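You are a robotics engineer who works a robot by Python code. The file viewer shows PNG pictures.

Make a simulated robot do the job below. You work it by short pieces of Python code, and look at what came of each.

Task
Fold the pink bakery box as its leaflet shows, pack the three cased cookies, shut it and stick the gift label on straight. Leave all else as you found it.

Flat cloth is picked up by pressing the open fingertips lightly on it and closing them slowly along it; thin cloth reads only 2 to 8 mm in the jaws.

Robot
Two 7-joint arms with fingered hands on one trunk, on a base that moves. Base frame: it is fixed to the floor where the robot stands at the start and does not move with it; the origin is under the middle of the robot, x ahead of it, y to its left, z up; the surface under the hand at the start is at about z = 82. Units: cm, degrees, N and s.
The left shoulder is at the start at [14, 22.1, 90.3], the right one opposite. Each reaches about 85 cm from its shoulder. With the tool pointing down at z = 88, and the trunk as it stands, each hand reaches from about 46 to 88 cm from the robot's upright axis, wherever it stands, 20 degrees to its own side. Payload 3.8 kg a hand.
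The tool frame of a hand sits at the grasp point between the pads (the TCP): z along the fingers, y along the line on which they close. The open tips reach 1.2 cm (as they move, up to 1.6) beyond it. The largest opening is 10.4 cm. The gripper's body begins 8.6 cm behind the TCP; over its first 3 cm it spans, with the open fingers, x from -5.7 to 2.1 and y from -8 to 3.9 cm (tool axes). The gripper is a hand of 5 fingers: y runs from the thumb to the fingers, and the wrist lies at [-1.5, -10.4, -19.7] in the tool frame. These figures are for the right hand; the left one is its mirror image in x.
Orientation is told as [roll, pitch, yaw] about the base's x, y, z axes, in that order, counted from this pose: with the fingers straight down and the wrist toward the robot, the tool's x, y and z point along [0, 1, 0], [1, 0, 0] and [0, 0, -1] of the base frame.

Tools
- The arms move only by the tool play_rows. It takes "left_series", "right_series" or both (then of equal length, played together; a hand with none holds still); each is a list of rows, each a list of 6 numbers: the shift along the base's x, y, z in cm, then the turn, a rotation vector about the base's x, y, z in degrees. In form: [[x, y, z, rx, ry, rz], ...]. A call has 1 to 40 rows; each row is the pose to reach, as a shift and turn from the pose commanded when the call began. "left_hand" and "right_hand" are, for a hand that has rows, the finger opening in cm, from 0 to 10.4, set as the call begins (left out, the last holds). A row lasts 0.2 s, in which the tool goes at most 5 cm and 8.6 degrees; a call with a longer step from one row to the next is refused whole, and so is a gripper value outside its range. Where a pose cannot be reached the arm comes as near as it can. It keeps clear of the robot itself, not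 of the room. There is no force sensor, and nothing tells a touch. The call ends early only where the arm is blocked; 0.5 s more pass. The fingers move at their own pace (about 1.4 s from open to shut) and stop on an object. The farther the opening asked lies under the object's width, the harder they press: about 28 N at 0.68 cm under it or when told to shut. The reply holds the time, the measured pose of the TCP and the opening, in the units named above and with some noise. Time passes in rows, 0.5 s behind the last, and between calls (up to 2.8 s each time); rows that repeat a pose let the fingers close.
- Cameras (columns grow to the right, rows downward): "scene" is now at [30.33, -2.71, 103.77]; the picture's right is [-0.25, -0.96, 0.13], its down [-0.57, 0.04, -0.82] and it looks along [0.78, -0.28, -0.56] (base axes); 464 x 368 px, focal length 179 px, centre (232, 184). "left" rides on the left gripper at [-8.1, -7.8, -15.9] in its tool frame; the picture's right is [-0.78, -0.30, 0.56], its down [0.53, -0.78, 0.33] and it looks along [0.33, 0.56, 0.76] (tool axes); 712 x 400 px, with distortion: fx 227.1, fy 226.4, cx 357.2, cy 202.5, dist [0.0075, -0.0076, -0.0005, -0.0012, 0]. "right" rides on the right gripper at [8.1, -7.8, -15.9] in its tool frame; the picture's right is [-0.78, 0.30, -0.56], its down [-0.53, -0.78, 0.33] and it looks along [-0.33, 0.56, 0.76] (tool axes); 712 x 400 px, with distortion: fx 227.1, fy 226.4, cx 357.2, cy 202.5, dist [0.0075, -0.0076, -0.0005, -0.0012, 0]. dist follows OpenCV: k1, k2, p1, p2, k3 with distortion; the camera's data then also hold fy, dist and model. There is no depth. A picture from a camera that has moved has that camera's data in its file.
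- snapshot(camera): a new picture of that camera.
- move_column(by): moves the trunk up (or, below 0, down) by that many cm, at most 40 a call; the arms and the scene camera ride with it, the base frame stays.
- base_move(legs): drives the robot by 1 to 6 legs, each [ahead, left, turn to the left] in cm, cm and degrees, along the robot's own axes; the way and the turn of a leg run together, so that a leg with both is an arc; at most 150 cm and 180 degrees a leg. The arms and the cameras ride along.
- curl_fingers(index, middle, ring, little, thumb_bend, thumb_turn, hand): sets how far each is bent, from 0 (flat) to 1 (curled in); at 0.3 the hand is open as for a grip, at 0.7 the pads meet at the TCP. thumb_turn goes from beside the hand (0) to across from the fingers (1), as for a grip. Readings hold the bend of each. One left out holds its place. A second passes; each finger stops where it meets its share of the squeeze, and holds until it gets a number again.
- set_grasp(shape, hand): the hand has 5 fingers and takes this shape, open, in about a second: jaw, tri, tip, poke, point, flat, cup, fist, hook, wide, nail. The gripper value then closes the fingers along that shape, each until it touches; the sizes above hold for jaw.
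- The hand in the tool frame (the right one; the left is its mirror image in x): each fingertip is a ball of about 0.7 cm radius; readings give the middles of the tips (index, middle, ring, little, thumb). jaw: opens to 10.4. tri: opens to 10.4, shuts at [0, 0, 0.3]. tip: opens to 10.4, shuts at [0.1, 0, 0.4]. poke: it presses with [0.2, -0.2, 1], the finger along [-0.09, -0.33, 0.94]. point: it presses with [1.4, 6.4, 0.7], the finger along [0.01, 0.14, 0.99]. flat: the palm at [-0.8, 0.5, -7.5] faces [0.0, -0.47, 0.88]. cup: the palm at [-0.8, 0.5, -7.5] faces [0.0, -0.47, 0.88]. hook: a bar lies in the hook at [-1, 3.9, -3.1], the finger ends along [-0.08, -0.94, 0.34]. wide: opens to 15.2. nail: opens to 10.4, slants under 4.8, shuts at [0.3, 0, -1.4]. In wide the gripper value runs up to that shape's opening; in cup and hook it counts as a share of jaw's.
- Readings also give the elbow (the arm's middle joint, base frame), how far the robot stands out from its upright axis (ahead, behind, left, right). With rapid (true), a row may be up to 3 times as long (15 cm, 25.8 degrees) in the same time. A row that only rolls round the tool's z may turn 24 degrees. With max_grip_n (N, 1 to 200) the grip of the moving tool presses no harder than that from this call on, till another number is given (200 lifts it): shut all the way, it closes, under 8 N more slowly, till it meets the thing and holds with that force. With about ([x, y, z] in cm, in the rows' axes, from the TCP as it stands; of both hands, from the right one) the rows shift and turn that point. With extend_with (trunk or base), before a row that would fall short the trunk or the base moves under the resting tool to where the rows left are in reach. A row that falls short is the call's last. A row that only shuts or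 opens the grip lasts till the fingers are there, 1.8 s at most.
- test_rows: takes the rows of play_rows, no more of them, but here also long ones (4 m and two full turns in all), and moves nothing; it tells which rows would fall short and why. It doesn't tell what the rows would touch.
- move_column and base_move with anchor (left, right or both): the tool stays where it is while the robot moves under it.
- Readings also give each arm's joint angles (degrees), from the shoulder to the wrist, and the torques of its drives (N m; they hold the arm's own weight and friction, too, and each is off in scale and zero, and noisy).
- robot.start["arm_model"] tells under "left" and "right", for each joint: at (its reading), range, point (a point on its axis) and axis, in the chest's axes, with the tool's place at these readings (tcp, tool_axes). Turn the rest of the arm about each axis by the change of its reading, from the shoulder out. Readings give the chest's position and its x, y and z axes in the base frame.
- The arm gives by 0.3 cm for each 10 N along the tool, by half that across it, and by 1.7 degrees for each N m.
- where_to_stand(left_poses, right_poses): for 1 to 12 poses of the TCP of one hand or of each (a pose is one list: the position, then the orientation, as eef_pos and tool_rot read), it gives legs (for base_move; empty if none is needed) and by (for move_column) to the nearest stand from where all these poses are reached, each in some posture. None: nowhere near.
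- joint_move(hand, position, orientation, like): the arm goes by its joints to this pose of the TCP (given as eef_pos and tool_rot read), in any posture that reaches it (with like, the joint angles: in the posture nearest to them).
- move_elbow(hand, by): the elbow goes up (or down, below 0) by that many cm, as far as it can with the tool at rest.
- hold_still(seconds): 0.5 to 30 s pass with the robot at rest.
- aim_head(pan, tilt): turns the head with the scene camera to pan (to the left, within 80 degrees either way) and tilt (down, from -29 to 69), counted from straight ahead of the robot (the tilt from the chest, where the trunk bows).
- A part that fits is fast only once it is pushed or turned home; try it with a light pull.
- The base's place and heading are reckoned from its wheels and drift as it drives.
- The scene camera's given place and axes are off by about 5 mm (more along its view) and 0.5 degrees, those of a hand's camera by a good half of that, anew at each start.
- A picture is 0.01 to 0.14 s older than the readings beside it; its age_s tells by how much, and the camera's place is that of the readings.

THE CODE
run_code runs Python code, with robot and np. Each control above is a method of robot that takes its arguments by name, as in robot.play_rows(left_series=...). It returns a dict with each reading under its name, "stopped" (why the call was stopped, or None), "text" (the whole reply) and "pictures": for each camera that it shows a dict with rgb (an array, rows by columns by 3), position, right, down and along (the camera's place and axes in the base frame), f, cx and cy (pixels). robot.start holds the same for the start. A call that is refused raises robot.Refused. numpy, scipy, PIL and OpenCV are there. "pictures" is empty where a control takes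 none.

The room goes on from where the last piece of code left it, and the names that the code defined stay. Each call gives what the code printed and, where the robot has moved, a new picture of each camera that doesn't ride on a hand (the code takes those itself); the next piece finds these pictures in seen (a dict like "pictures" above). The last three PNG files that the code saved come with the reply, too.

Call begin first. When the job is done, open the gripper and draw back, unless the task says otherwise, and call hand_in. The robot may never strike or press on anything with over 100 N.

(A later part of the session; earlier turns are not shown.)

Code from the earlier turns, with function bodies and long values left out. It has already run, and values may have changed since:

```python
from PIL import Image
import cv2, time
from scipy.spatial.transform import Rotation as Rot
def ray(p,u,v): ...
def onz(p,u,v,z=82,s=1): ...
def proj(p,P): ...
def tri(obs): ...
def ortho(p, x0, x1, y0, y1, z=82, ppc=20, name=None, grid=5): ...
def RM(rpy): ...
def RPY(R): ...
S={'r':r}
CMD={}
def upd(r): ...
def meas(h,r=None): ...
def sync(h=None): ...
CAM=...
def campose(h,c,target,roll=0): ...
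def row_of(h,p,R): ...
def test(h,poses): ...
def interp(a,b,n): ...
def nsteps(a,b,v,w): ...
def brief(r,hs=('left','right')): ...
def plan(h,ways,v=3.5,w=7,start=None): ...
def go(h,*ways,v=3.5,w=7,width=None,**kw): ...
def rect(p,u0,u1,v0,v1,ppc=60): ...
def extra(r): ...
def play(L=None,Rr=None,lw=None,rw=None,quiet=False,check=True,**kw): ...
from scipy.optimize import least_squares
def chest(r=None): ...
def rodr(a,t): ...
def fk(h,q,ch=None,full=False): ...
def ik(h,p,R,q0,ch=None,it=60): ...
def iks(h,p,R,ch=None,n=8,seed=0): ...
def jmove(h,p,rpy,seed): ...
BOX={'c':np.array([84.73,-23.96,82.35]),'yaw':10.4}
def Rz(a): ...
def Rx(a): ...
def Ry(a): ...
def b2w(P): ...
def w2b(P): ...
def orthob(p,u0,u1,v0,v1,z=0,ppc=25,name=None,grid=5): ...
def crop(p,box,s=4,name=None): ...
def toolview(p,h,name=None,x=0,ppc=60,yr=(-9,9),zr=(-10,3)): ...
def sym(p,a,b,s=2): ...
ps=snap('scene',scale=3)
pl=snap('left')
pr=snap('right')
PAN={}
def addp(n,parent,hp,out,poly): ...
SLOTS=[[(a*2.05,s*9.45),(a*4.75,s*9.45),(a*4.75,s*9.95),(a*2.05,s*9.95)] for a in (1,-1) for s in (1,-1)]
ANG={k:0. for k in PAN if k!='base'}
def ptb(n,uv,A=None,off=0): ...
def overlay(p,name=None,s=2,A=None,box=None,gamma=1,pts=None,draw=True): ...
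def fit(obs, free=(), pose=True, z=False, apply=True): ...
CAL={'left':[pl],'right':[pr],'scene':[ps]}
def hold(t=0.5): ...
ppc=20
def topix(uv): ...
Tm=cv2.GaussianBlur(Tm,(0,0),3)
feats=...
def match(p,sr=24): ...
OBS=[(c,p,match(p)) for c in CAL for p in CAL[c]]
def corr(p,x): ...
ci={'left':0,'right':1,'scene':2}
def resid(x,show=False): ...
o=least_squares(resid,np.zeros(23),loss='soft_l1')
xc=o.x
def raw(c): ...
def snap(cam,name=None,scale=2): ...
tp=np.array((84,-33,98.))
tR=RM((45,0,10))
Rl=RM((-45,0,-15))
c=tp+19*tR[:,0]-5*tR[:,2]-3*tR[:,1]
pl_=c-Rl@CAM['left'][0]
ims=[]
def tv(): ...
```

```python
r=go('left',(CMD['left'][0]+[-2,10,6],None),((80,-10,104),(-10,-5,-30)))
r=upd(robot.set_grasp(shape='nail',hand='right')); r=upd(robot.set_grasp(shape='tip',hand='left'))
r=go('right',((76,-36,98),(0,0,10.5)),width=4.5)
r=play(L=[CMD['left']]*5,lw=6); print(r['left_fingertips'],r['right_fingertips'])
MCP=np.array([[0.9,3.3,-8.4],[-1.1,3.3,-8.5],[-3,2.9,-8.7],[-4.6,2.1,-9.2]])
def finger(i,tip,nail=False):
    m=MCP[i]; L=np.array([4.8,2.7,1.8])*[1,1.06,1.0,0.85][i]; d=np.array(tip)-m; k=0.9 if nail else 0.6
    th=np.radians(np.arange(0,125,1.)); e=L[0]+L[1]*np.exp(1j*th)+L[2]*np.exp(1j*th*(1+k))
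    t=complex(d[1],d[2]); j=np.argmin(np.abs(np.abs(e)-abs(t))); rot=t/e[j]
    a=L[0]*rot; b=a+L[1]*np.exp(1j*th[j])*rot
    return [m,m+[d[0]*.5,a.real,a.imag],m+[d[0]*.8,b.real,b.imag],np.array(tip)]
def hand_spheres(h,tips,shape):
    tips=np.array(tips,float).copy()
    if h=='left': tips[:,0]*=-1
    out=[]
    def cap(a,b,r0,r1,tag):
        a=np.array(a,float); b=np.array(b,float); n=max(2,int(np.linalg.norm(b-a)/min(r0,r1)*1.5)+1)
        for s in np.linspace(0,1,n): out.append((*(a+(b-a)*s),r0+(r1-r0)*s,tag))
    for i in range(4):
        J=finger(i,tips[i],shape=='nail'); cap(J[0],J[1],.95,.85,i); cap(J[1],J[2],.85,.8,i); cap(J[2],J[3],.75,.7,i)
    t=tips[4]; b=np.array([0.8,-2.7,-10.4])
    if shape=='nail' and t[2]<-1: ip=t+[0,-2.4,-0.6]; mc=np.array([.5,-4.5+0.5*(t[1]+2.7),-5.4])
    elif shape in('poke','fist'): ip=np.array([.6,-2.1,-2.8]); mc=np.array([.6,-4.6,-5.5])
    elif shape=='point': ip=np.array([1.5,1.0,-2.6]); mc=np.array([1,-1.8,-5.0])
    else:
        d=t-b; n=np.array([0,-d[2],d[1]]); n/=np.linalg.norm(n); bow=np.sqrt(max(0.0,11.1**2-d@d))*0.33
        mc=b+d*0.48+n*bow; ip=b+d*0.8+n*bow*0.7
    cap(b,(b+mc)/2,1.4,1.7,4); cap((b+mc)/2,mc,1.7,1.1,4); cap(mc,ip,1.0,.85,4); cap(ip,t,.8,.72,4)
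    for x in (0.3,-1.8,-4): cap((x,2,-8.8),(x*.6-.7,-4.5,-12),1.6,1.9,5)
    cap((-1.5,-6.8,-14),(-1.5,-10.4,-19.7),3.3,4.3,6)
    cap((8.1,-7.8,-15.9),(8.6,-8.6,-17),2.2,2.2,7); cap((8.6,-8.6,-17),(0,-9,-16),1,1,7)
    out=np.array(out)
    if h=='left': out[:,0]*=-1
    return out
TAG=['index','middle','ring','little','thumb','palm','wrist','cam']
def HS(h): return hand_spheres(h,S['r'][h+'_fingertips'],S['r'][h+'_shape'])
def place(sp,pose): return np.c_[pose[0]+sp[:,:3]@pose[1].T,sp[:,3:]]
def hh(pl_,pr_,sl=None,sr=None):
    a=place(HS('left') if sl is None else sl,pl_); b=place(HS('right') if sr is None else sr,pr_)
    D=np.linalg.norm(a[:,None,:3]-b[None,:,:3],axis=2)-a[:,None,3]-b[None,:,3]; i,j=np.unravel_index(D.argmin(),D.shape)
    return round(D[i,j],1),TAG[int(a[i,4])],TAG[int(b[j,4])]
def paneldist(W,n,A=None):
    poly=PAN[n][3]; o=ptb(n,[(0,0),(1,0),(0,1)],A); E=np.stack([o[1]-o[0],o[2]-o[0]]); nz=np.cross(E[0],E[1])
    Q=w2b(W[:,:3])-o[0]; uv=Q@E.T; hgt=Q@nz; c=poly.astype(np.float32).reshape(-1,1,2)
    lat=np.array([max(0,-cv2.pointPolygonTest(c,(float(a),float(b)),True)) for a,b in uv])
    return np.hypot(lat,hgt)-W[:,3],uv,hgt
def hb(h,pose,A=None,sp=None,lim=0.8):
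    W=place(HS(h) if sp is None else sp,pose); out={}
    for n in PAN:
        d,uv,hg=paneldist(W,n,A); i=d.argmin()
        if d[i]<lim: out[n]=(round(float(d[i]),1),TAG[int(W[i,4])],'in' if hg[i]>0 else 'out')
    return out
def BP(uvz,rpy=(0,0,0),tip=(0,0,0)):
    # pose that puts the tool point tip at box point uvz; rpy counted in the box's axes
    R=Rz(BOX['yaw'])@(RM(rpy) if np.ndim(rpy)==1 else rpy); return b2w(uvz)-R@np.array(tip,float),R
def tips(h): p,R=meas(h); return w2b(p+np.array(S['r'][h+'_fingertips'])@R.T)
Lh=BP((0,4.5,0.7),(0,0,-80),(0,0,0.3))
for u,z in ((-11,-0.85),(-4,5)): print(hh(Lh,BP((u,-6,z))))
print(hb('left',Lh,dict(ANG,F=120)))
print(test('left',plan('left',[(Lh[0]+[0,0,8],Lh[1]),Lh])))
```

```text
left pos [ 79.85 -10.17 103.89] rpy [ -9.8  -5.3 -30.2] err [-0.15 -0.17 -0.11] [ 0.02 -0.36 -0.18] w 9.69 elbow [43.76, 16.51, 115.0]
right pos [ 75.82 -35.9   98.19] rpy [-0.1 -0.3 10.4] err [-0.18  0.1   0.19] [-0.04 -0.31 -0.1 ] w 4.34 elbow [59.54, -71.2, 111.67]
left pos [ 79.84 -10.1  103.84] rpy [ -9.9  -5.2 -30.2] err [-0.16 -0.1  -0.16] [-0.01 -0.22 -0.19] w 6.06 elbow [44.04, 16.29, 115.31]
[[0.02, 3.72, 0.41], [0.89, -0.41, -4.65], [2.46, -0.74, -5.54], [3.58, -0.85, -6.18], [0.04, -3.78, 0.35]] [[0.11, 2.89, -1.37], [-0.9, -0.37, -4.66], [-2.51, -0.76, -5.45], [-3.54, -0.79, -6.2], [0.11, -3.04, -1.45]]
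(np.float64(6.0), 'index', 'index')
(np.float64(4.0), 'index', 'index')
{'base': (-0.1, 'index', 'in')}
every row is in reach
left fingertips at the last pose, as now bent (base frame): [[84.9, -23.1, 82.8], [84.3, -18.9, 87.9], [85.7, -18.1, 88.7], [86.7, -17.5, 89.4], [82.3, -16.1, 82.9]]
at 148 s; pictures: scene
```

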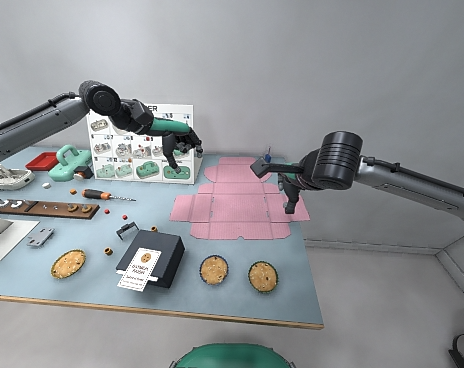

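```python
def force(h,tau0):
    q=S['r'][h+'_joint angles']; p,R,pts,axs=fk(h,q,full=True)
    J=np.cross(axs,(p-pts)/100); w=np.array([1,1,1,1.5,4,4,4.])
    return -np.linalg.lstsq(J*w[:,None],(np.array(S['r'][h+'_joint torques'])-tau0)*w,rcond=None)[0]
def tau(h): return np.array(S['r'][h+'_joint torques'])
def step(h,d,n=1,tau0=None,idx=(0,4),**kw):
    # d: shift in box axes
    for k in range(n):
        p,R=CMD[h]; P=[(p+Rz(BOX['yaw'])@np.array(d,float),R)]
        r=play(L=P,quiet=True,**kw) if h=='left' else play(Rr=P,quiet=True,**kw)
        e=(meas(h)[0]-CMD[h][0])@Rz(BOX['yaw']); T=tips(h)
        print('cmd',w2b(CMD[h][0]),'err',e,'tips',*[T[i] for i in idx],'F',None if tau0 is None else np.round(force(h,tau0)@Rz(BOX['yaw']),1))
    return r
r=go('left',(Lh[0]+[0,0,8],Lh[1]),(Lh[0]+[0,0,1.5],Lh[1]))
r=step('left',(0,0,-0.5)); t0L=tau('left')
r=step('left',(0,0,-0.2),7,t0L)
```

```text
left pos [ 83.69 -19.53  84.79] rpy [ -0.2  -0.2 -69.6] err [0.   0.03 0.09] [-0.26  0.12 -0.07] w 6.06 elbow [52.38, 6.01, 107.85]
cmd [0.  4.5 2. ] err [0.02 0.02 0.08] tips [0.68 0.85 1.68] [-0.6   8.25  1.72] F None
cmd [0.  4.5 1.8] err [ 0.07 -0.09 -0.02] tips [0.74 0.75 1.38] [-0.55  8.14  1.42] F [-0.1  0.1  0.3]
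cmd [0.  4.5 1.6] err [0.04 0.06 0.2 ] tips [0.7 0.9 1.4] [-0.58  8.29  1.44] F [0.2 0.2 0.2]
cmd [0.  4.5 1.4] err [ 0.05 -0.09  0.05] tips [0.71 0.75 1.05] [-0.57  8.14  1.09] F [ 0.1 -0.4 -0.1]
cmd [0.  4.5 1.2] err [-0.07 -0.06  0.19] tips [0.6  0.78 0.99] [-0.69  8.17  1.03] F [ 1.  -1.4 -0.6]
cmd [0.  4.5 1. ] err [-0.05 -0.08  0.37] tips [0.61 0.76 0.97] [-0.67  8.14  1.01] F [ 0.3 -0.5  3.4]
cmd [0.  4.5 0.8] err [ 0.09 -0.22  0.4 ] tips [0.76 0.61 0.82] [-0.61  8.14  0.98] F [-0.9 -0.1  6.9]
cmd [0.  4.5 0.6] err [ 0.1  -0.22  0.63] tips [0.77 0.61 0.84] [-0.56  8.03  0.91] F [-1.  -0.2 10.4]
at 154 s; pictures: scene
```

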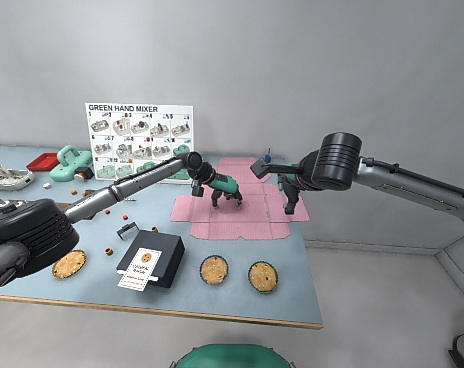

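```python
r=upd(robot.curl_fingers(index=1.0,hand='right')); print(r['right_fingertips'],r['right_shape'],r['right_bend'])
th=np.array(r['right_fingertips'][4])
Rp=BP((-14.4,-5,1.5),(0,4,0),th)
print(hh(CMD['left'],Rp))
r=go('right',(Rp[0]+[0,0,5],Rp[1]),Rp)
r=step('right',(0,0,-0.3)); t0R=tau('right')
r=step('right',(0,0,-0.2),5,t0R)
pr=raw('right'); pl=raw('left'); a=overlay(pr,'right'); a=overlay(pl,'left')
```

```text
[[0.56, -1.11, -5.19], [-0.9, -0.37, -4.66], [-2.51, -0.76, -5.45], [-3.54, -0.79, -6.2], [0.11, -3.04, -1.45]] fingers [0.96, 0.93, 0.95, 0.96, 0.4, 1.0]
(np.float64(7.1), 'index', 'index')
right pos [ 73.99 -31.09  82.28] rpy [-0.1  3.9 10.4] err [-0.17  0.    0.24] [-0.08 -0.12 -0.07] w 3.44 elbow [59.82, -66.49, 105.47]
cmd [-11.47  -5.11  -0.46] err [-0.12  0.04  0.25] tips [-11.78  -4.55   5.52] [-14.52  -4.95   1.44] F None
cmd [-11.47  -5.11  -0.66] err [-0.06 -0.1   0.18] tips [-11.72  -4.69   5.25] [-14.47  -5.09   1.17] F [-0.8 -0.6  0.9]
cmd [-11.47  -5.11  -0.86] err [-0.07  0.07  0.15] tips [-11.72  -4.52   5.02] [-14.47  -4.93   0.94] F [-1.1 -0.8  1.4]
cmd [-11.47  -5.11  -1.06] err [-0.15 -0.09  0.31] tips [-11.81  -4.68   4.98] [-14.56  -5.08   0.9 ] F [-1.2 -0.7  1.5]
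cmd [-11.47  -5.11  -1.26] err [0.01 0.02 0.24] tips [-11.65  -4.57   4.71] [-14.39  -4.97   0.63] F [-0.6 -0.1  2.2]
cmd [-11.47  -5.11  -1.46] err [-0.02  0.01  0.42] tips [-11.59  -4.68   4.71] [-14.39  -4.96   0.76] F [-2.3 -1.   7.4]
at 162 s; pictures: scene, right.png, left.png
```

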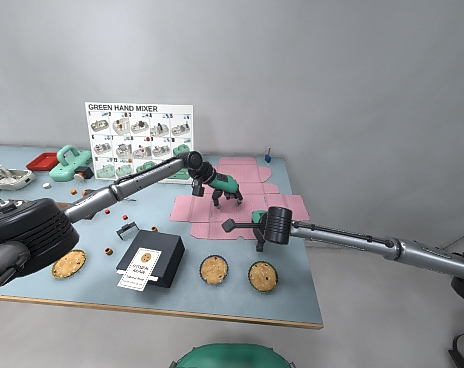

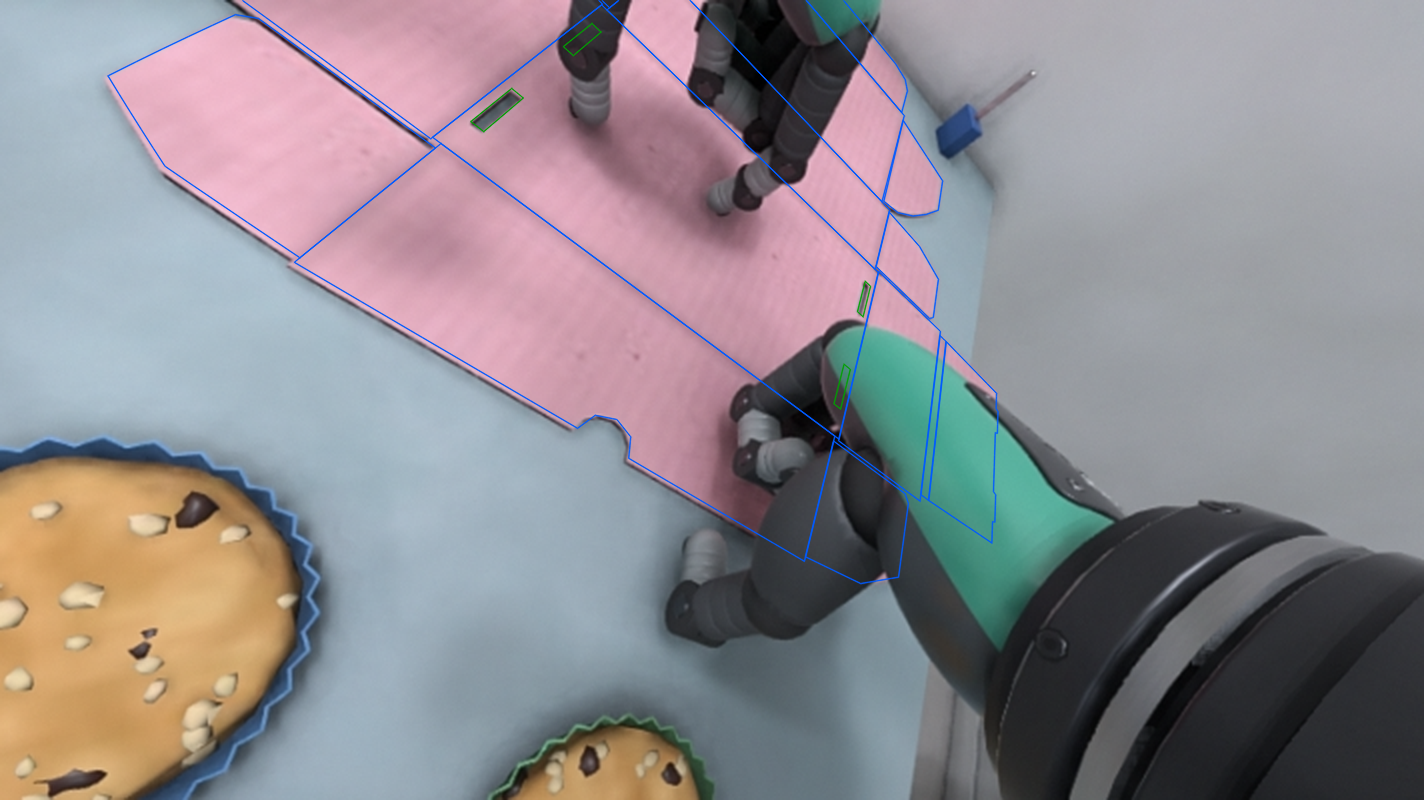

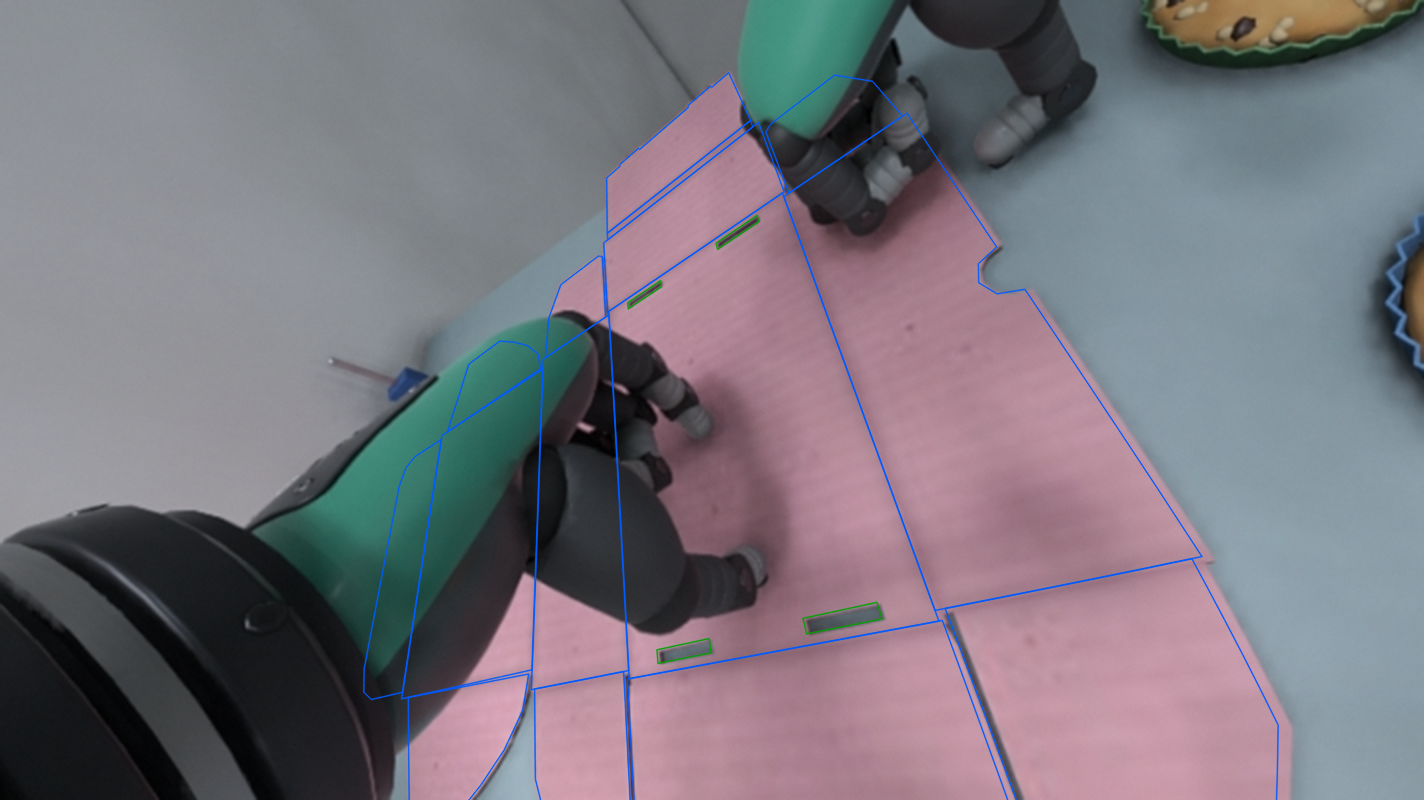

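```python
r=step('right',(0.4,0,0),5,t0R)
print('left force',force('left',t0L)@Rz(BOX['yaw']))
pr=raw('right'); pl=raw('left'); a=overlay(pr,'right'); a=overlay(pl,'left')
```

```text
cmd [-11.07  -5.11  -1.46] err [-0.25  0.05  0.45] tips [-11.4   -4.65   4.74] [-14.3   -4.95   0.63] F [-3.2 -0.6  6.7]
cmd [-10.67  -5.11  -1.46] err [-0.05  0.09  0.5 ] tips [-10.8   -4.6    4.79] [-13.7   -4.9    0.68] F [-3.2 -0.5  6.3]
cmd [-10.27  -5.11  -1.46] err [-0.04 -0.06  0.38] tips [-10.39  -4.75   4.67] [-13.29  -5.05   0.56] F [-3.9 -0.8  6.3]
cmd [-9.87 -5.11 -1.46] err [-0.36  0.08  0.54] tips [-10.32  -4.61   4.83] [-13.21  -4.91   0.72] F [-6.2 -1.3  7.1]
cmd [-9.47 -5.11 -1.46] err [-0.34  0.    0.55] tips [-9.88 -4.7   4.84] [-12.87  -4.98   0.79] F [-6.8 -1.8  7.1]
left force [ 1.66 -1.16  8.23]
at 164 s; pictures: scene, right.png, left.png
```

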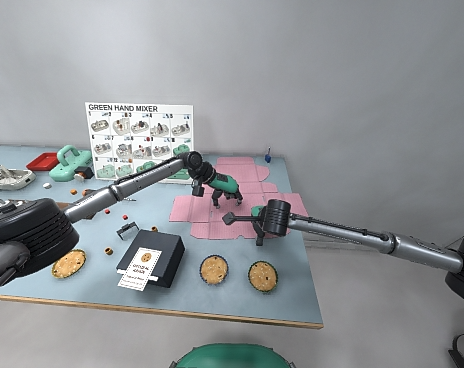

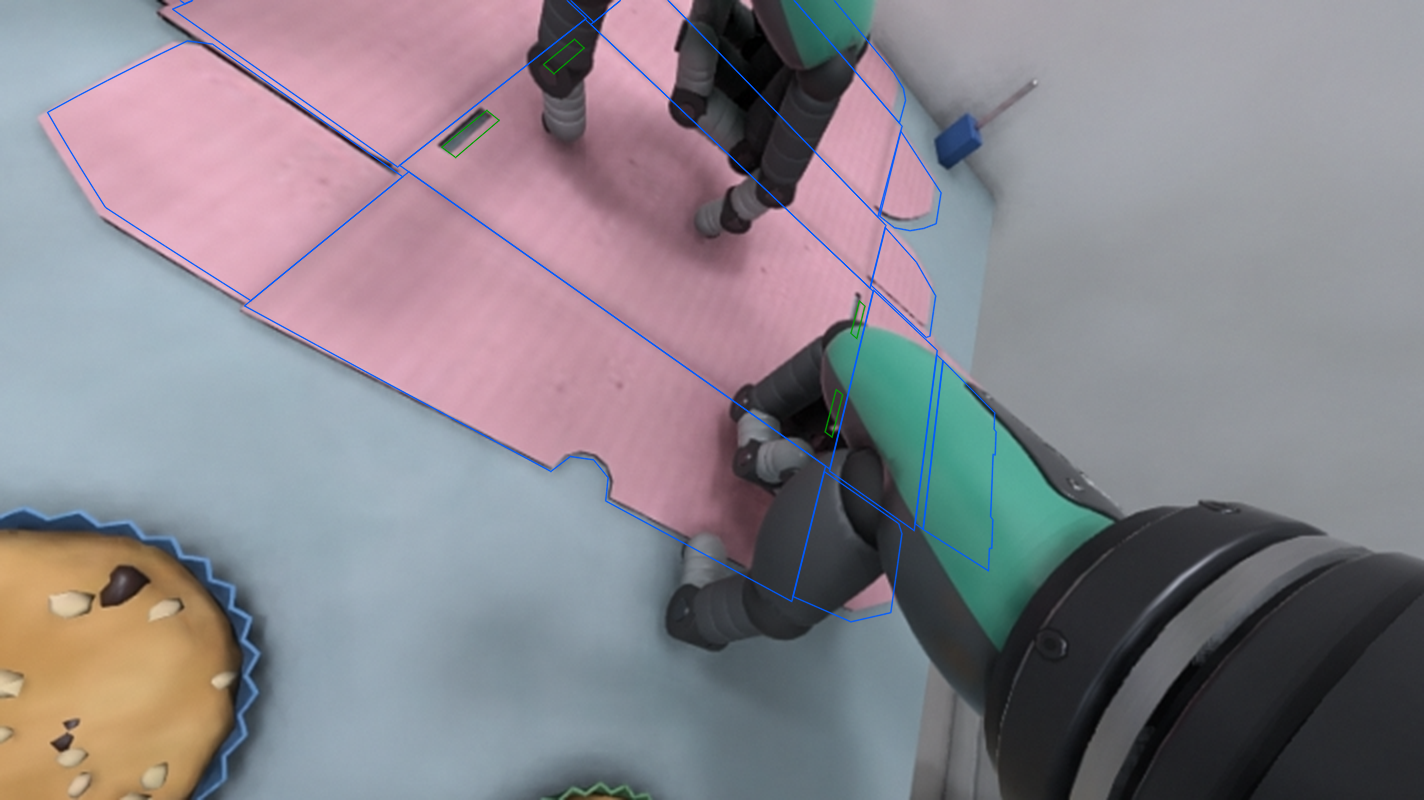

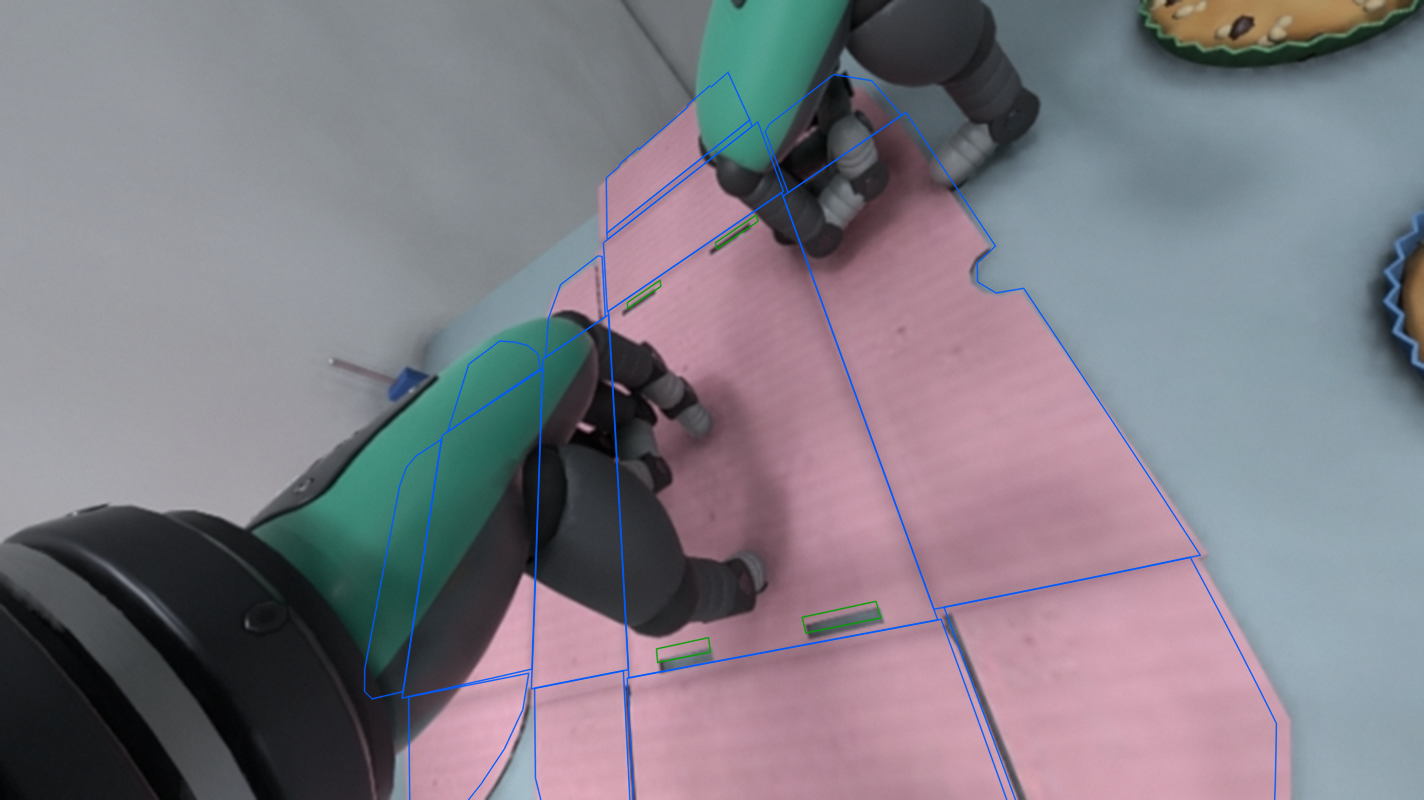

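```python
r=step('right',(0.0,0,0.4),2,t0R)
r=step('right',(0.06,0,0.4),2,t0R)
print('left force',force('left',t0L)@Rz(BOX['yaw']))
pr=raw('right'); pl=raw('left'); a=overlay(pr,'right'); a=overlay(pl,'left')
```

```text
cmd [-9.47 -5.11 -1.06] err [-0.2  -0.06  0.1 ] tips [-9.75 -4.75  4.79] [-12.73  -5.04   0.74] F [-4.  -1.6  0.5]
cmd [-9.47 -5.11 -0.66] err [-0.23 -0.21  0.1 ] tips [-9.8  -4.89  5.19] [-12.67  -5.21   1.08] F [-1.8 -0.1 -1.8]
cmd [-9.41 -5.11 -0.26] err [-0.23  0.08  0.2 ] tips [-9.73 -4.61  5.69] [-12.49  -4.9    1.63] F [ 0.1  0.  -1.1]
cmd [-9.35 -5.11  0.14] err [-0.18  0.07  0.03] tips [-9.63 -4.63  5.92] [-12.38  -4.92   1.86] F [ 0.   0.2 -0.7]
left force [ 0.91 -0.81  9.71]
at 167 s; pictures: scene, right.png, left.png
```

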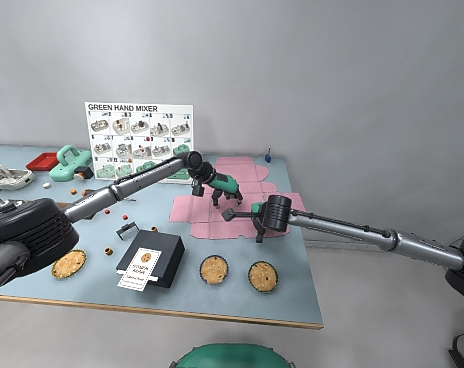

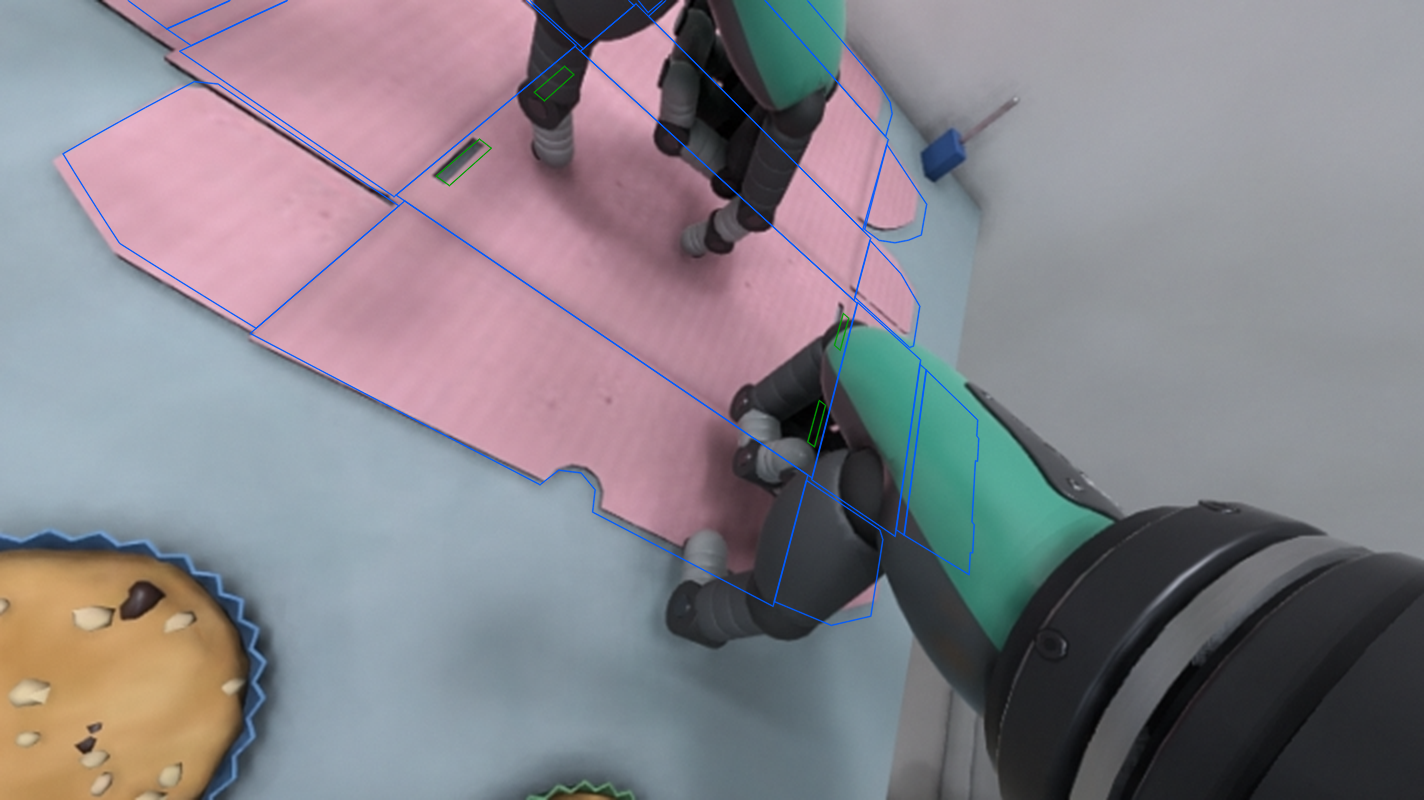

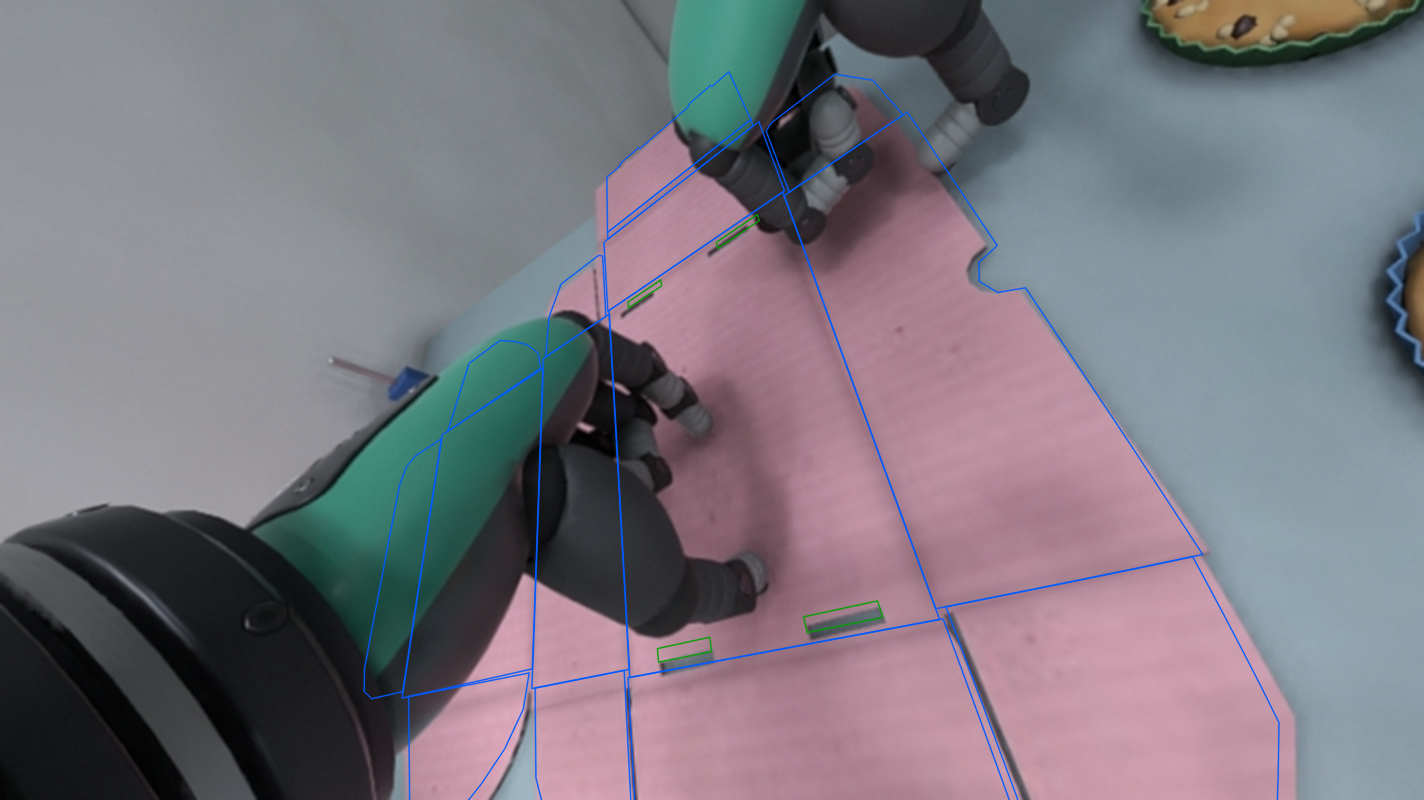

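```python
def autofit(pics,feats_=None,verbose=True):
    # planar refit on flat features
    global feats
    old=feats
    if feats_ is not None: feats=feats_
    obs=[]
    for p in pics:
        for f,px in match(p): obs.append((p,1,'base',f,px))
    feats=old
    if len(obs)<2: print('too few'); return
    fit(obs)
autofit([pl,pr])
r=step('left',(0,0,-0.3),2,t0L)
Rp=BP((-13.9,-2.6,2.0),(0,8,0),th)
print(hh(CMD['left'],(Rp[0]+[2,0,0],Rp[1])))
r=go('right',Rp)
r=step('right',(0,0,-0.6)); t0R=tau('right')
r=step('right',(0,0,-0.3),3,t0R)
r=step('right',(0.3,0,0),5,t0R)
pr=raw('right'); pl=raw('left'); a=overlay(pr,'right',s=5,box=(250,180,450,340),draw=False); a=overlay(pl,'left',s=5,box=(380,30,600,200),draw=False)
```

```text
shift [0.2  0.33 0.   2.  ] {} res [0.02 0.1  0.09 0.33 0.39 0.02 0.02 0.12 0.02 0.23 0.04]
{'c': array([ 84.71, -23.66,  82.2 ]), 'yaw': np.float64(12.473310132139424)}
cmd [-0.11  4.22  0.3 ] err [ 0.04 -0.29  0.97] tips [0.42 0.44 0.97] [-0.4   7.41  0.95] F [-0.2  0.7 15.2]
cmd [-0.11  4.22 -0.  ] err [-0.   -0.34  1.27] tips [0.41 0.55 0.99] [-0.44  7.36  0.95] F [ 0.1  0.5 19.6]
(np.float64(3.2), 'index', 'index')
right pos [ 74.21 -28.66  82.48] rpy [ 0.   7.6 12.1] err [-0.25  0.04  0.14] [ 0.09 -0.39 -0.37] w 3.5 elbow [60.98, -64.12, 104.72]
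cmd [-11.09  -2.71  -0.46] err [-0.28  0.16  0.11] tips [-11.09  -2.15   5.39] [-14.11  -2.42   1.52] F None
cmd [-11.09  -2.71  -0.76] err [-0.16 -0.06  0.08] tips [-10.97  -2.37   5.07] [-13.98  -2.64   1.19] F [ 0.6  0.4 -0.6]
cmd [-11.09  -2.71  -1.06] err [-0.19  0.06  0.18] tips [-11.    -2.25   4.87] [-14.02  -2.52   0.99] F [0.2 0.  0.2]
cmd [-11.09  -2.71  -1.36] err [-0.28  0.06  0.27] tips [-11.08  -2.25   4.66] [-14.1   -2.53   0.78] F [0.  0.3 0.2]
cmd [-10.79  -2.71  -1.36] err [-0.23  0.13  0.34] tips [-10.74  -2.18   4.73] [-13.76  -2.46   0.85] F [ 0.5  0.4 -0.4]
cmd [-10.49  -2.71  -1.36] err [-0.16 -0.01  0.31] tips [-10.37  -2.32   4.7 ] [-13.39  -2.6    0.82] F [ 0.7  0.7 -1.2]
cmd [-10.19  -2.71  -1.36] err [-0.22  0.1   0.16] tips [-10.13  -2.21   4.55] [-13.15  -2.49   0.67] F [ 0.3  0.3 -1.3]
cmd [-9.89 -2.71 -1.36] err [-0.16  0.15  0.38] tips [-9.77 -2.15  4.76] [-12.93  -2.41   0.93] F [-3.3  0.1  0.7]
cmd [-9.59 -2.71 -1.36] err [-0.47  0.08  0.34] tips [-9.78 -2.22  4.72] [-13.03  -2.44   0.82] F [-6.  -0.3  1.6]
at 174 s; pictures: scene, right.png, left.png
```

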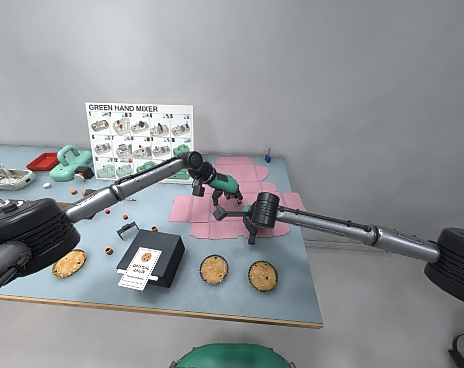

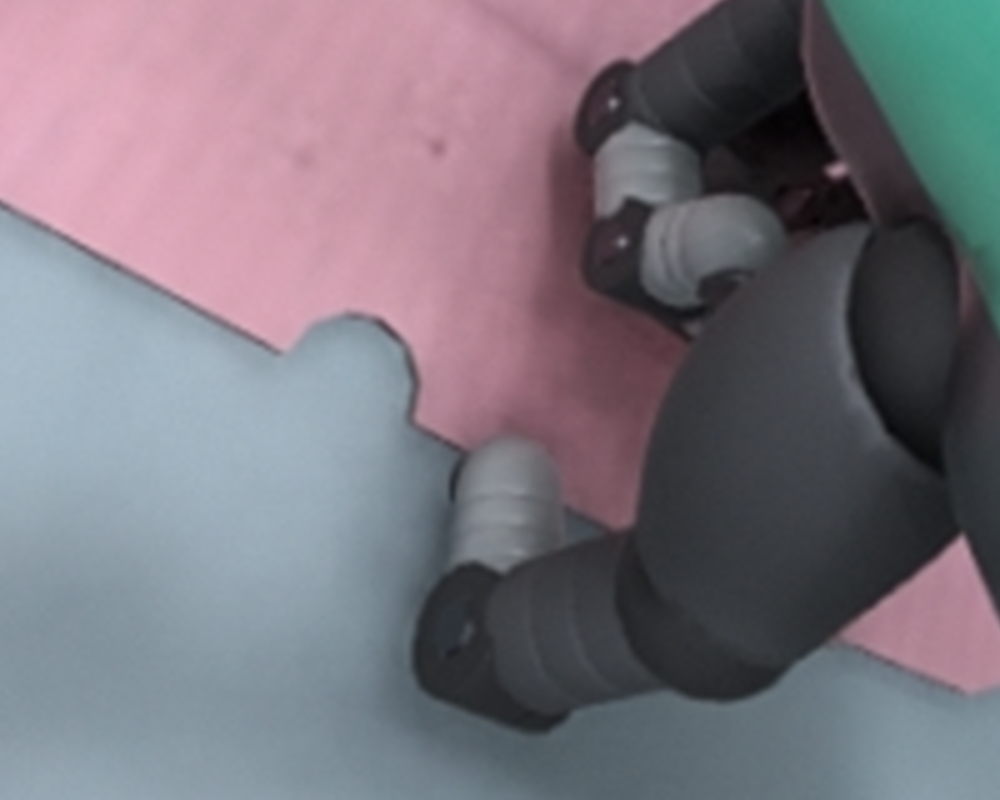

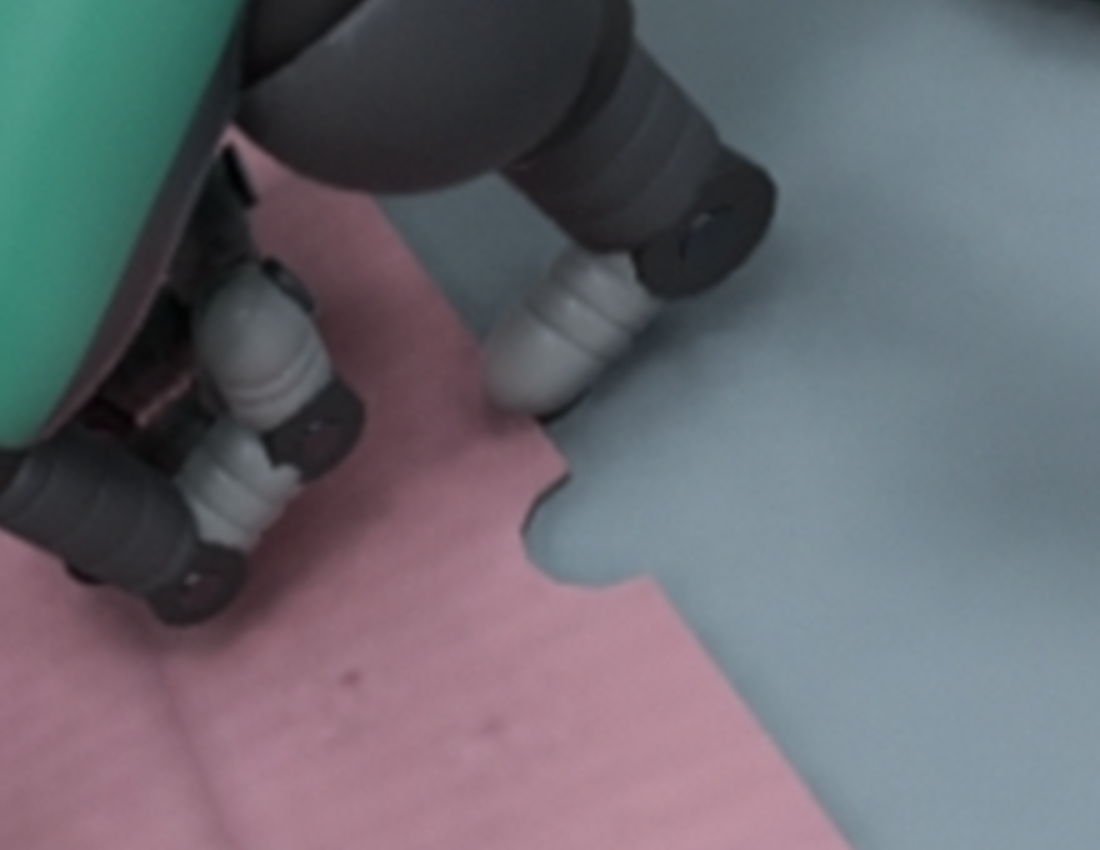

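```python
r=step('right',(0.1,0,-0.15),1,t0R)
r=step('right',(0.05,0,0.3),5,t0R)
pr=raw('right'); pl=raw('left'); a=overlay(pr,'right'); a=overlay(pl,'left',s=5,box=(380,30,600,200),draw=False)
```

```text
cmd [-9.49 -2.71 -1.51] err [-0.45  0.06  0.38] tips [-9.66 -2.25  4.62] [-12.99  -2.57   0.71] F [-8.5 -0.8  5.3]
cmd [-9.44 -2.71 -1.21] err [-0.48  0.06  0.12] tips [-9.63 -2.24  4.65] [-12.97  -2.57   0.75] F [-5.2  0.2 -0.6]
cmd [-9.39 -2.71 -0.91] err [-0.47  0.02  0.03] tips [-9.58 -2.29  4.86] [-13.01  -2.54   0.86] F [-5.1 -0.1 -2.5]
cmd [-9.34 -2.71 -0.61] err [-0.41 -0.07  0.11] tips [-9.46 -2.37  5.24] [-12.89  -2.63   1.24] F [-4.3  0.2 -2.5]
cmd [-9.29 -2.71 -0.31] err [-0.48  0.01 -0.02] tips [-9.49 -2.29  5.41] [-12.92  -2.55   1.41] F [-4.6 -0.  -2.7]
cmd [-9.24 -2.71 -0.01] err [-0.37  0.05  0.11] tips [-9.32 -2.25  5.84] [-12.75  -2.51   1.84] F [-5.6 -0.5 -2.1]
at 177 s; pictures: scene, right.png, left.png
```

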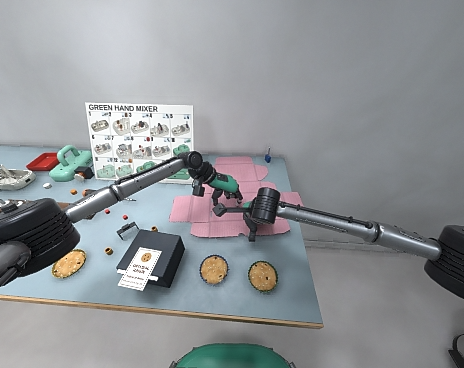

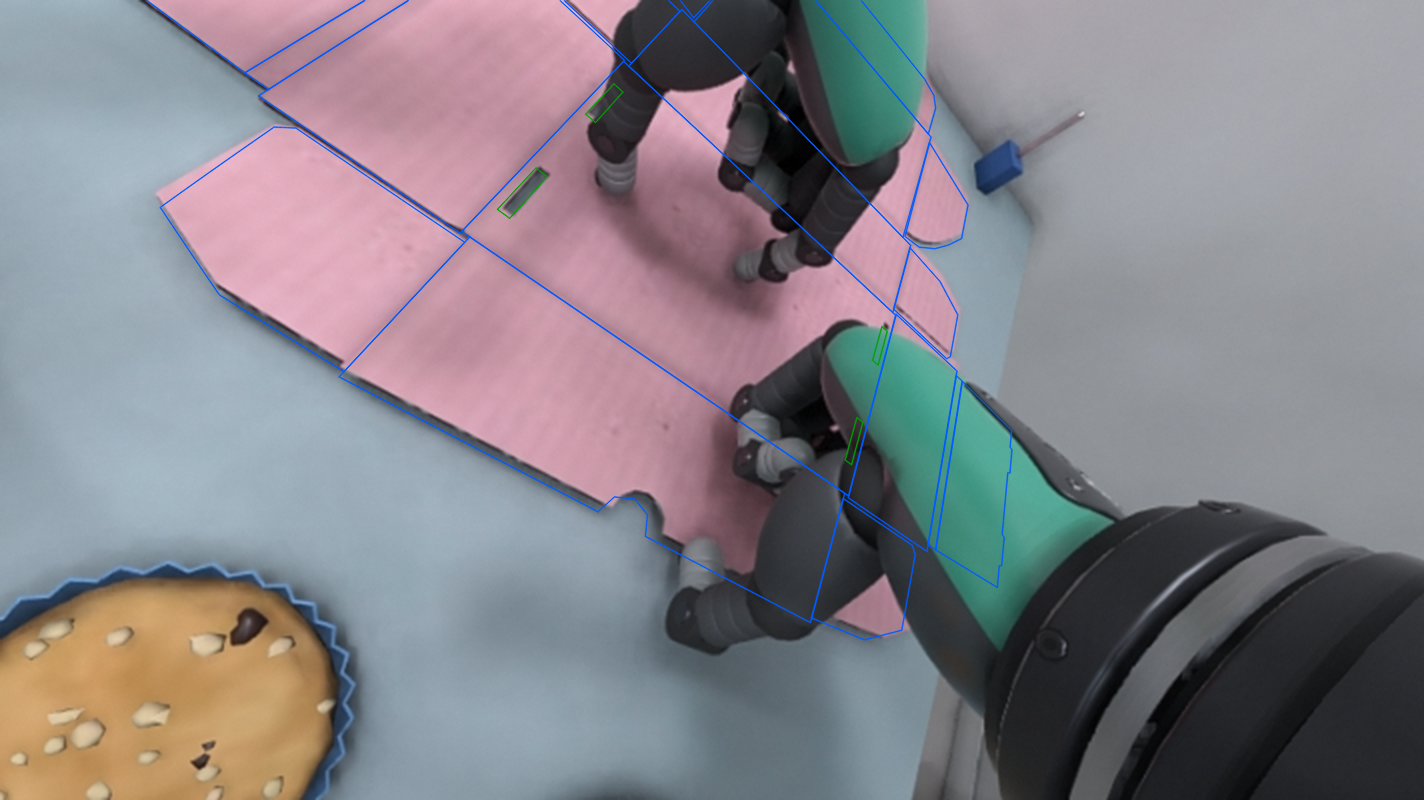

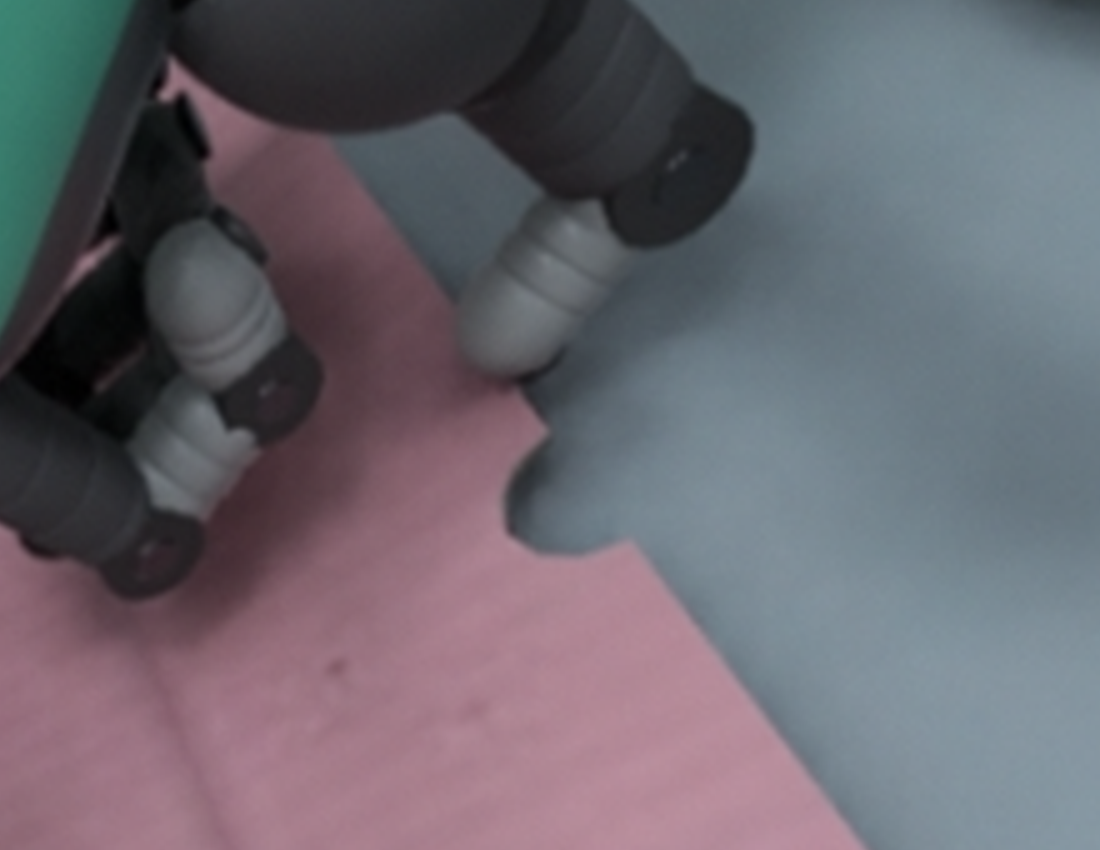

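```python
def arcF(thd,r,v,rpy,tip):
    a=np.radians(thd); return BP((-6.4-r*np.cos(a),v,-0.05+r*np.sin(a)),rpy,tip)
cpt=th+RM((0,8,0)).T@np.array([0,0,-0.8])
print(w2b(CMD['right'][0]+CMD['right'][1]@cpt))
for seg in ((14,17,20,24,28),(32,36,40,44),(48,52,56)):
    P=[arcF(t,5.8,-2.6,(0,8,0),cpt) for t in seg]; print(hh(CMD['left'],P[-1]))
    r=play(Rr=P,quiet=True); print(seg[-1],tips('right')[4],force('right',t0R)@Rz(BOX['yaw']))
ANG['F']=56
pr=raw('right'); pl=raw('left'); a=overlay(pr,'right'); a=overlay(pl,'left')
```

```text
[-12.05  -2.6    1.05]
(np.float64(2.8), 'index', 'index')
28 [-11.66  -2.59   3.59] [ 0.03  0.1  -0.69]
(np.float64(2.4), 'index', 'index')
44 [-10.84  -2.69   4.98] [ 0.21  0.45 -1.77]
(np.float64(1.9), 'index', 'index')
56 [-9.92 -2.61  5.65] [ 0.41  0.71 -2.14]
at 180 s; pictures: scene, right.png, left.png
```

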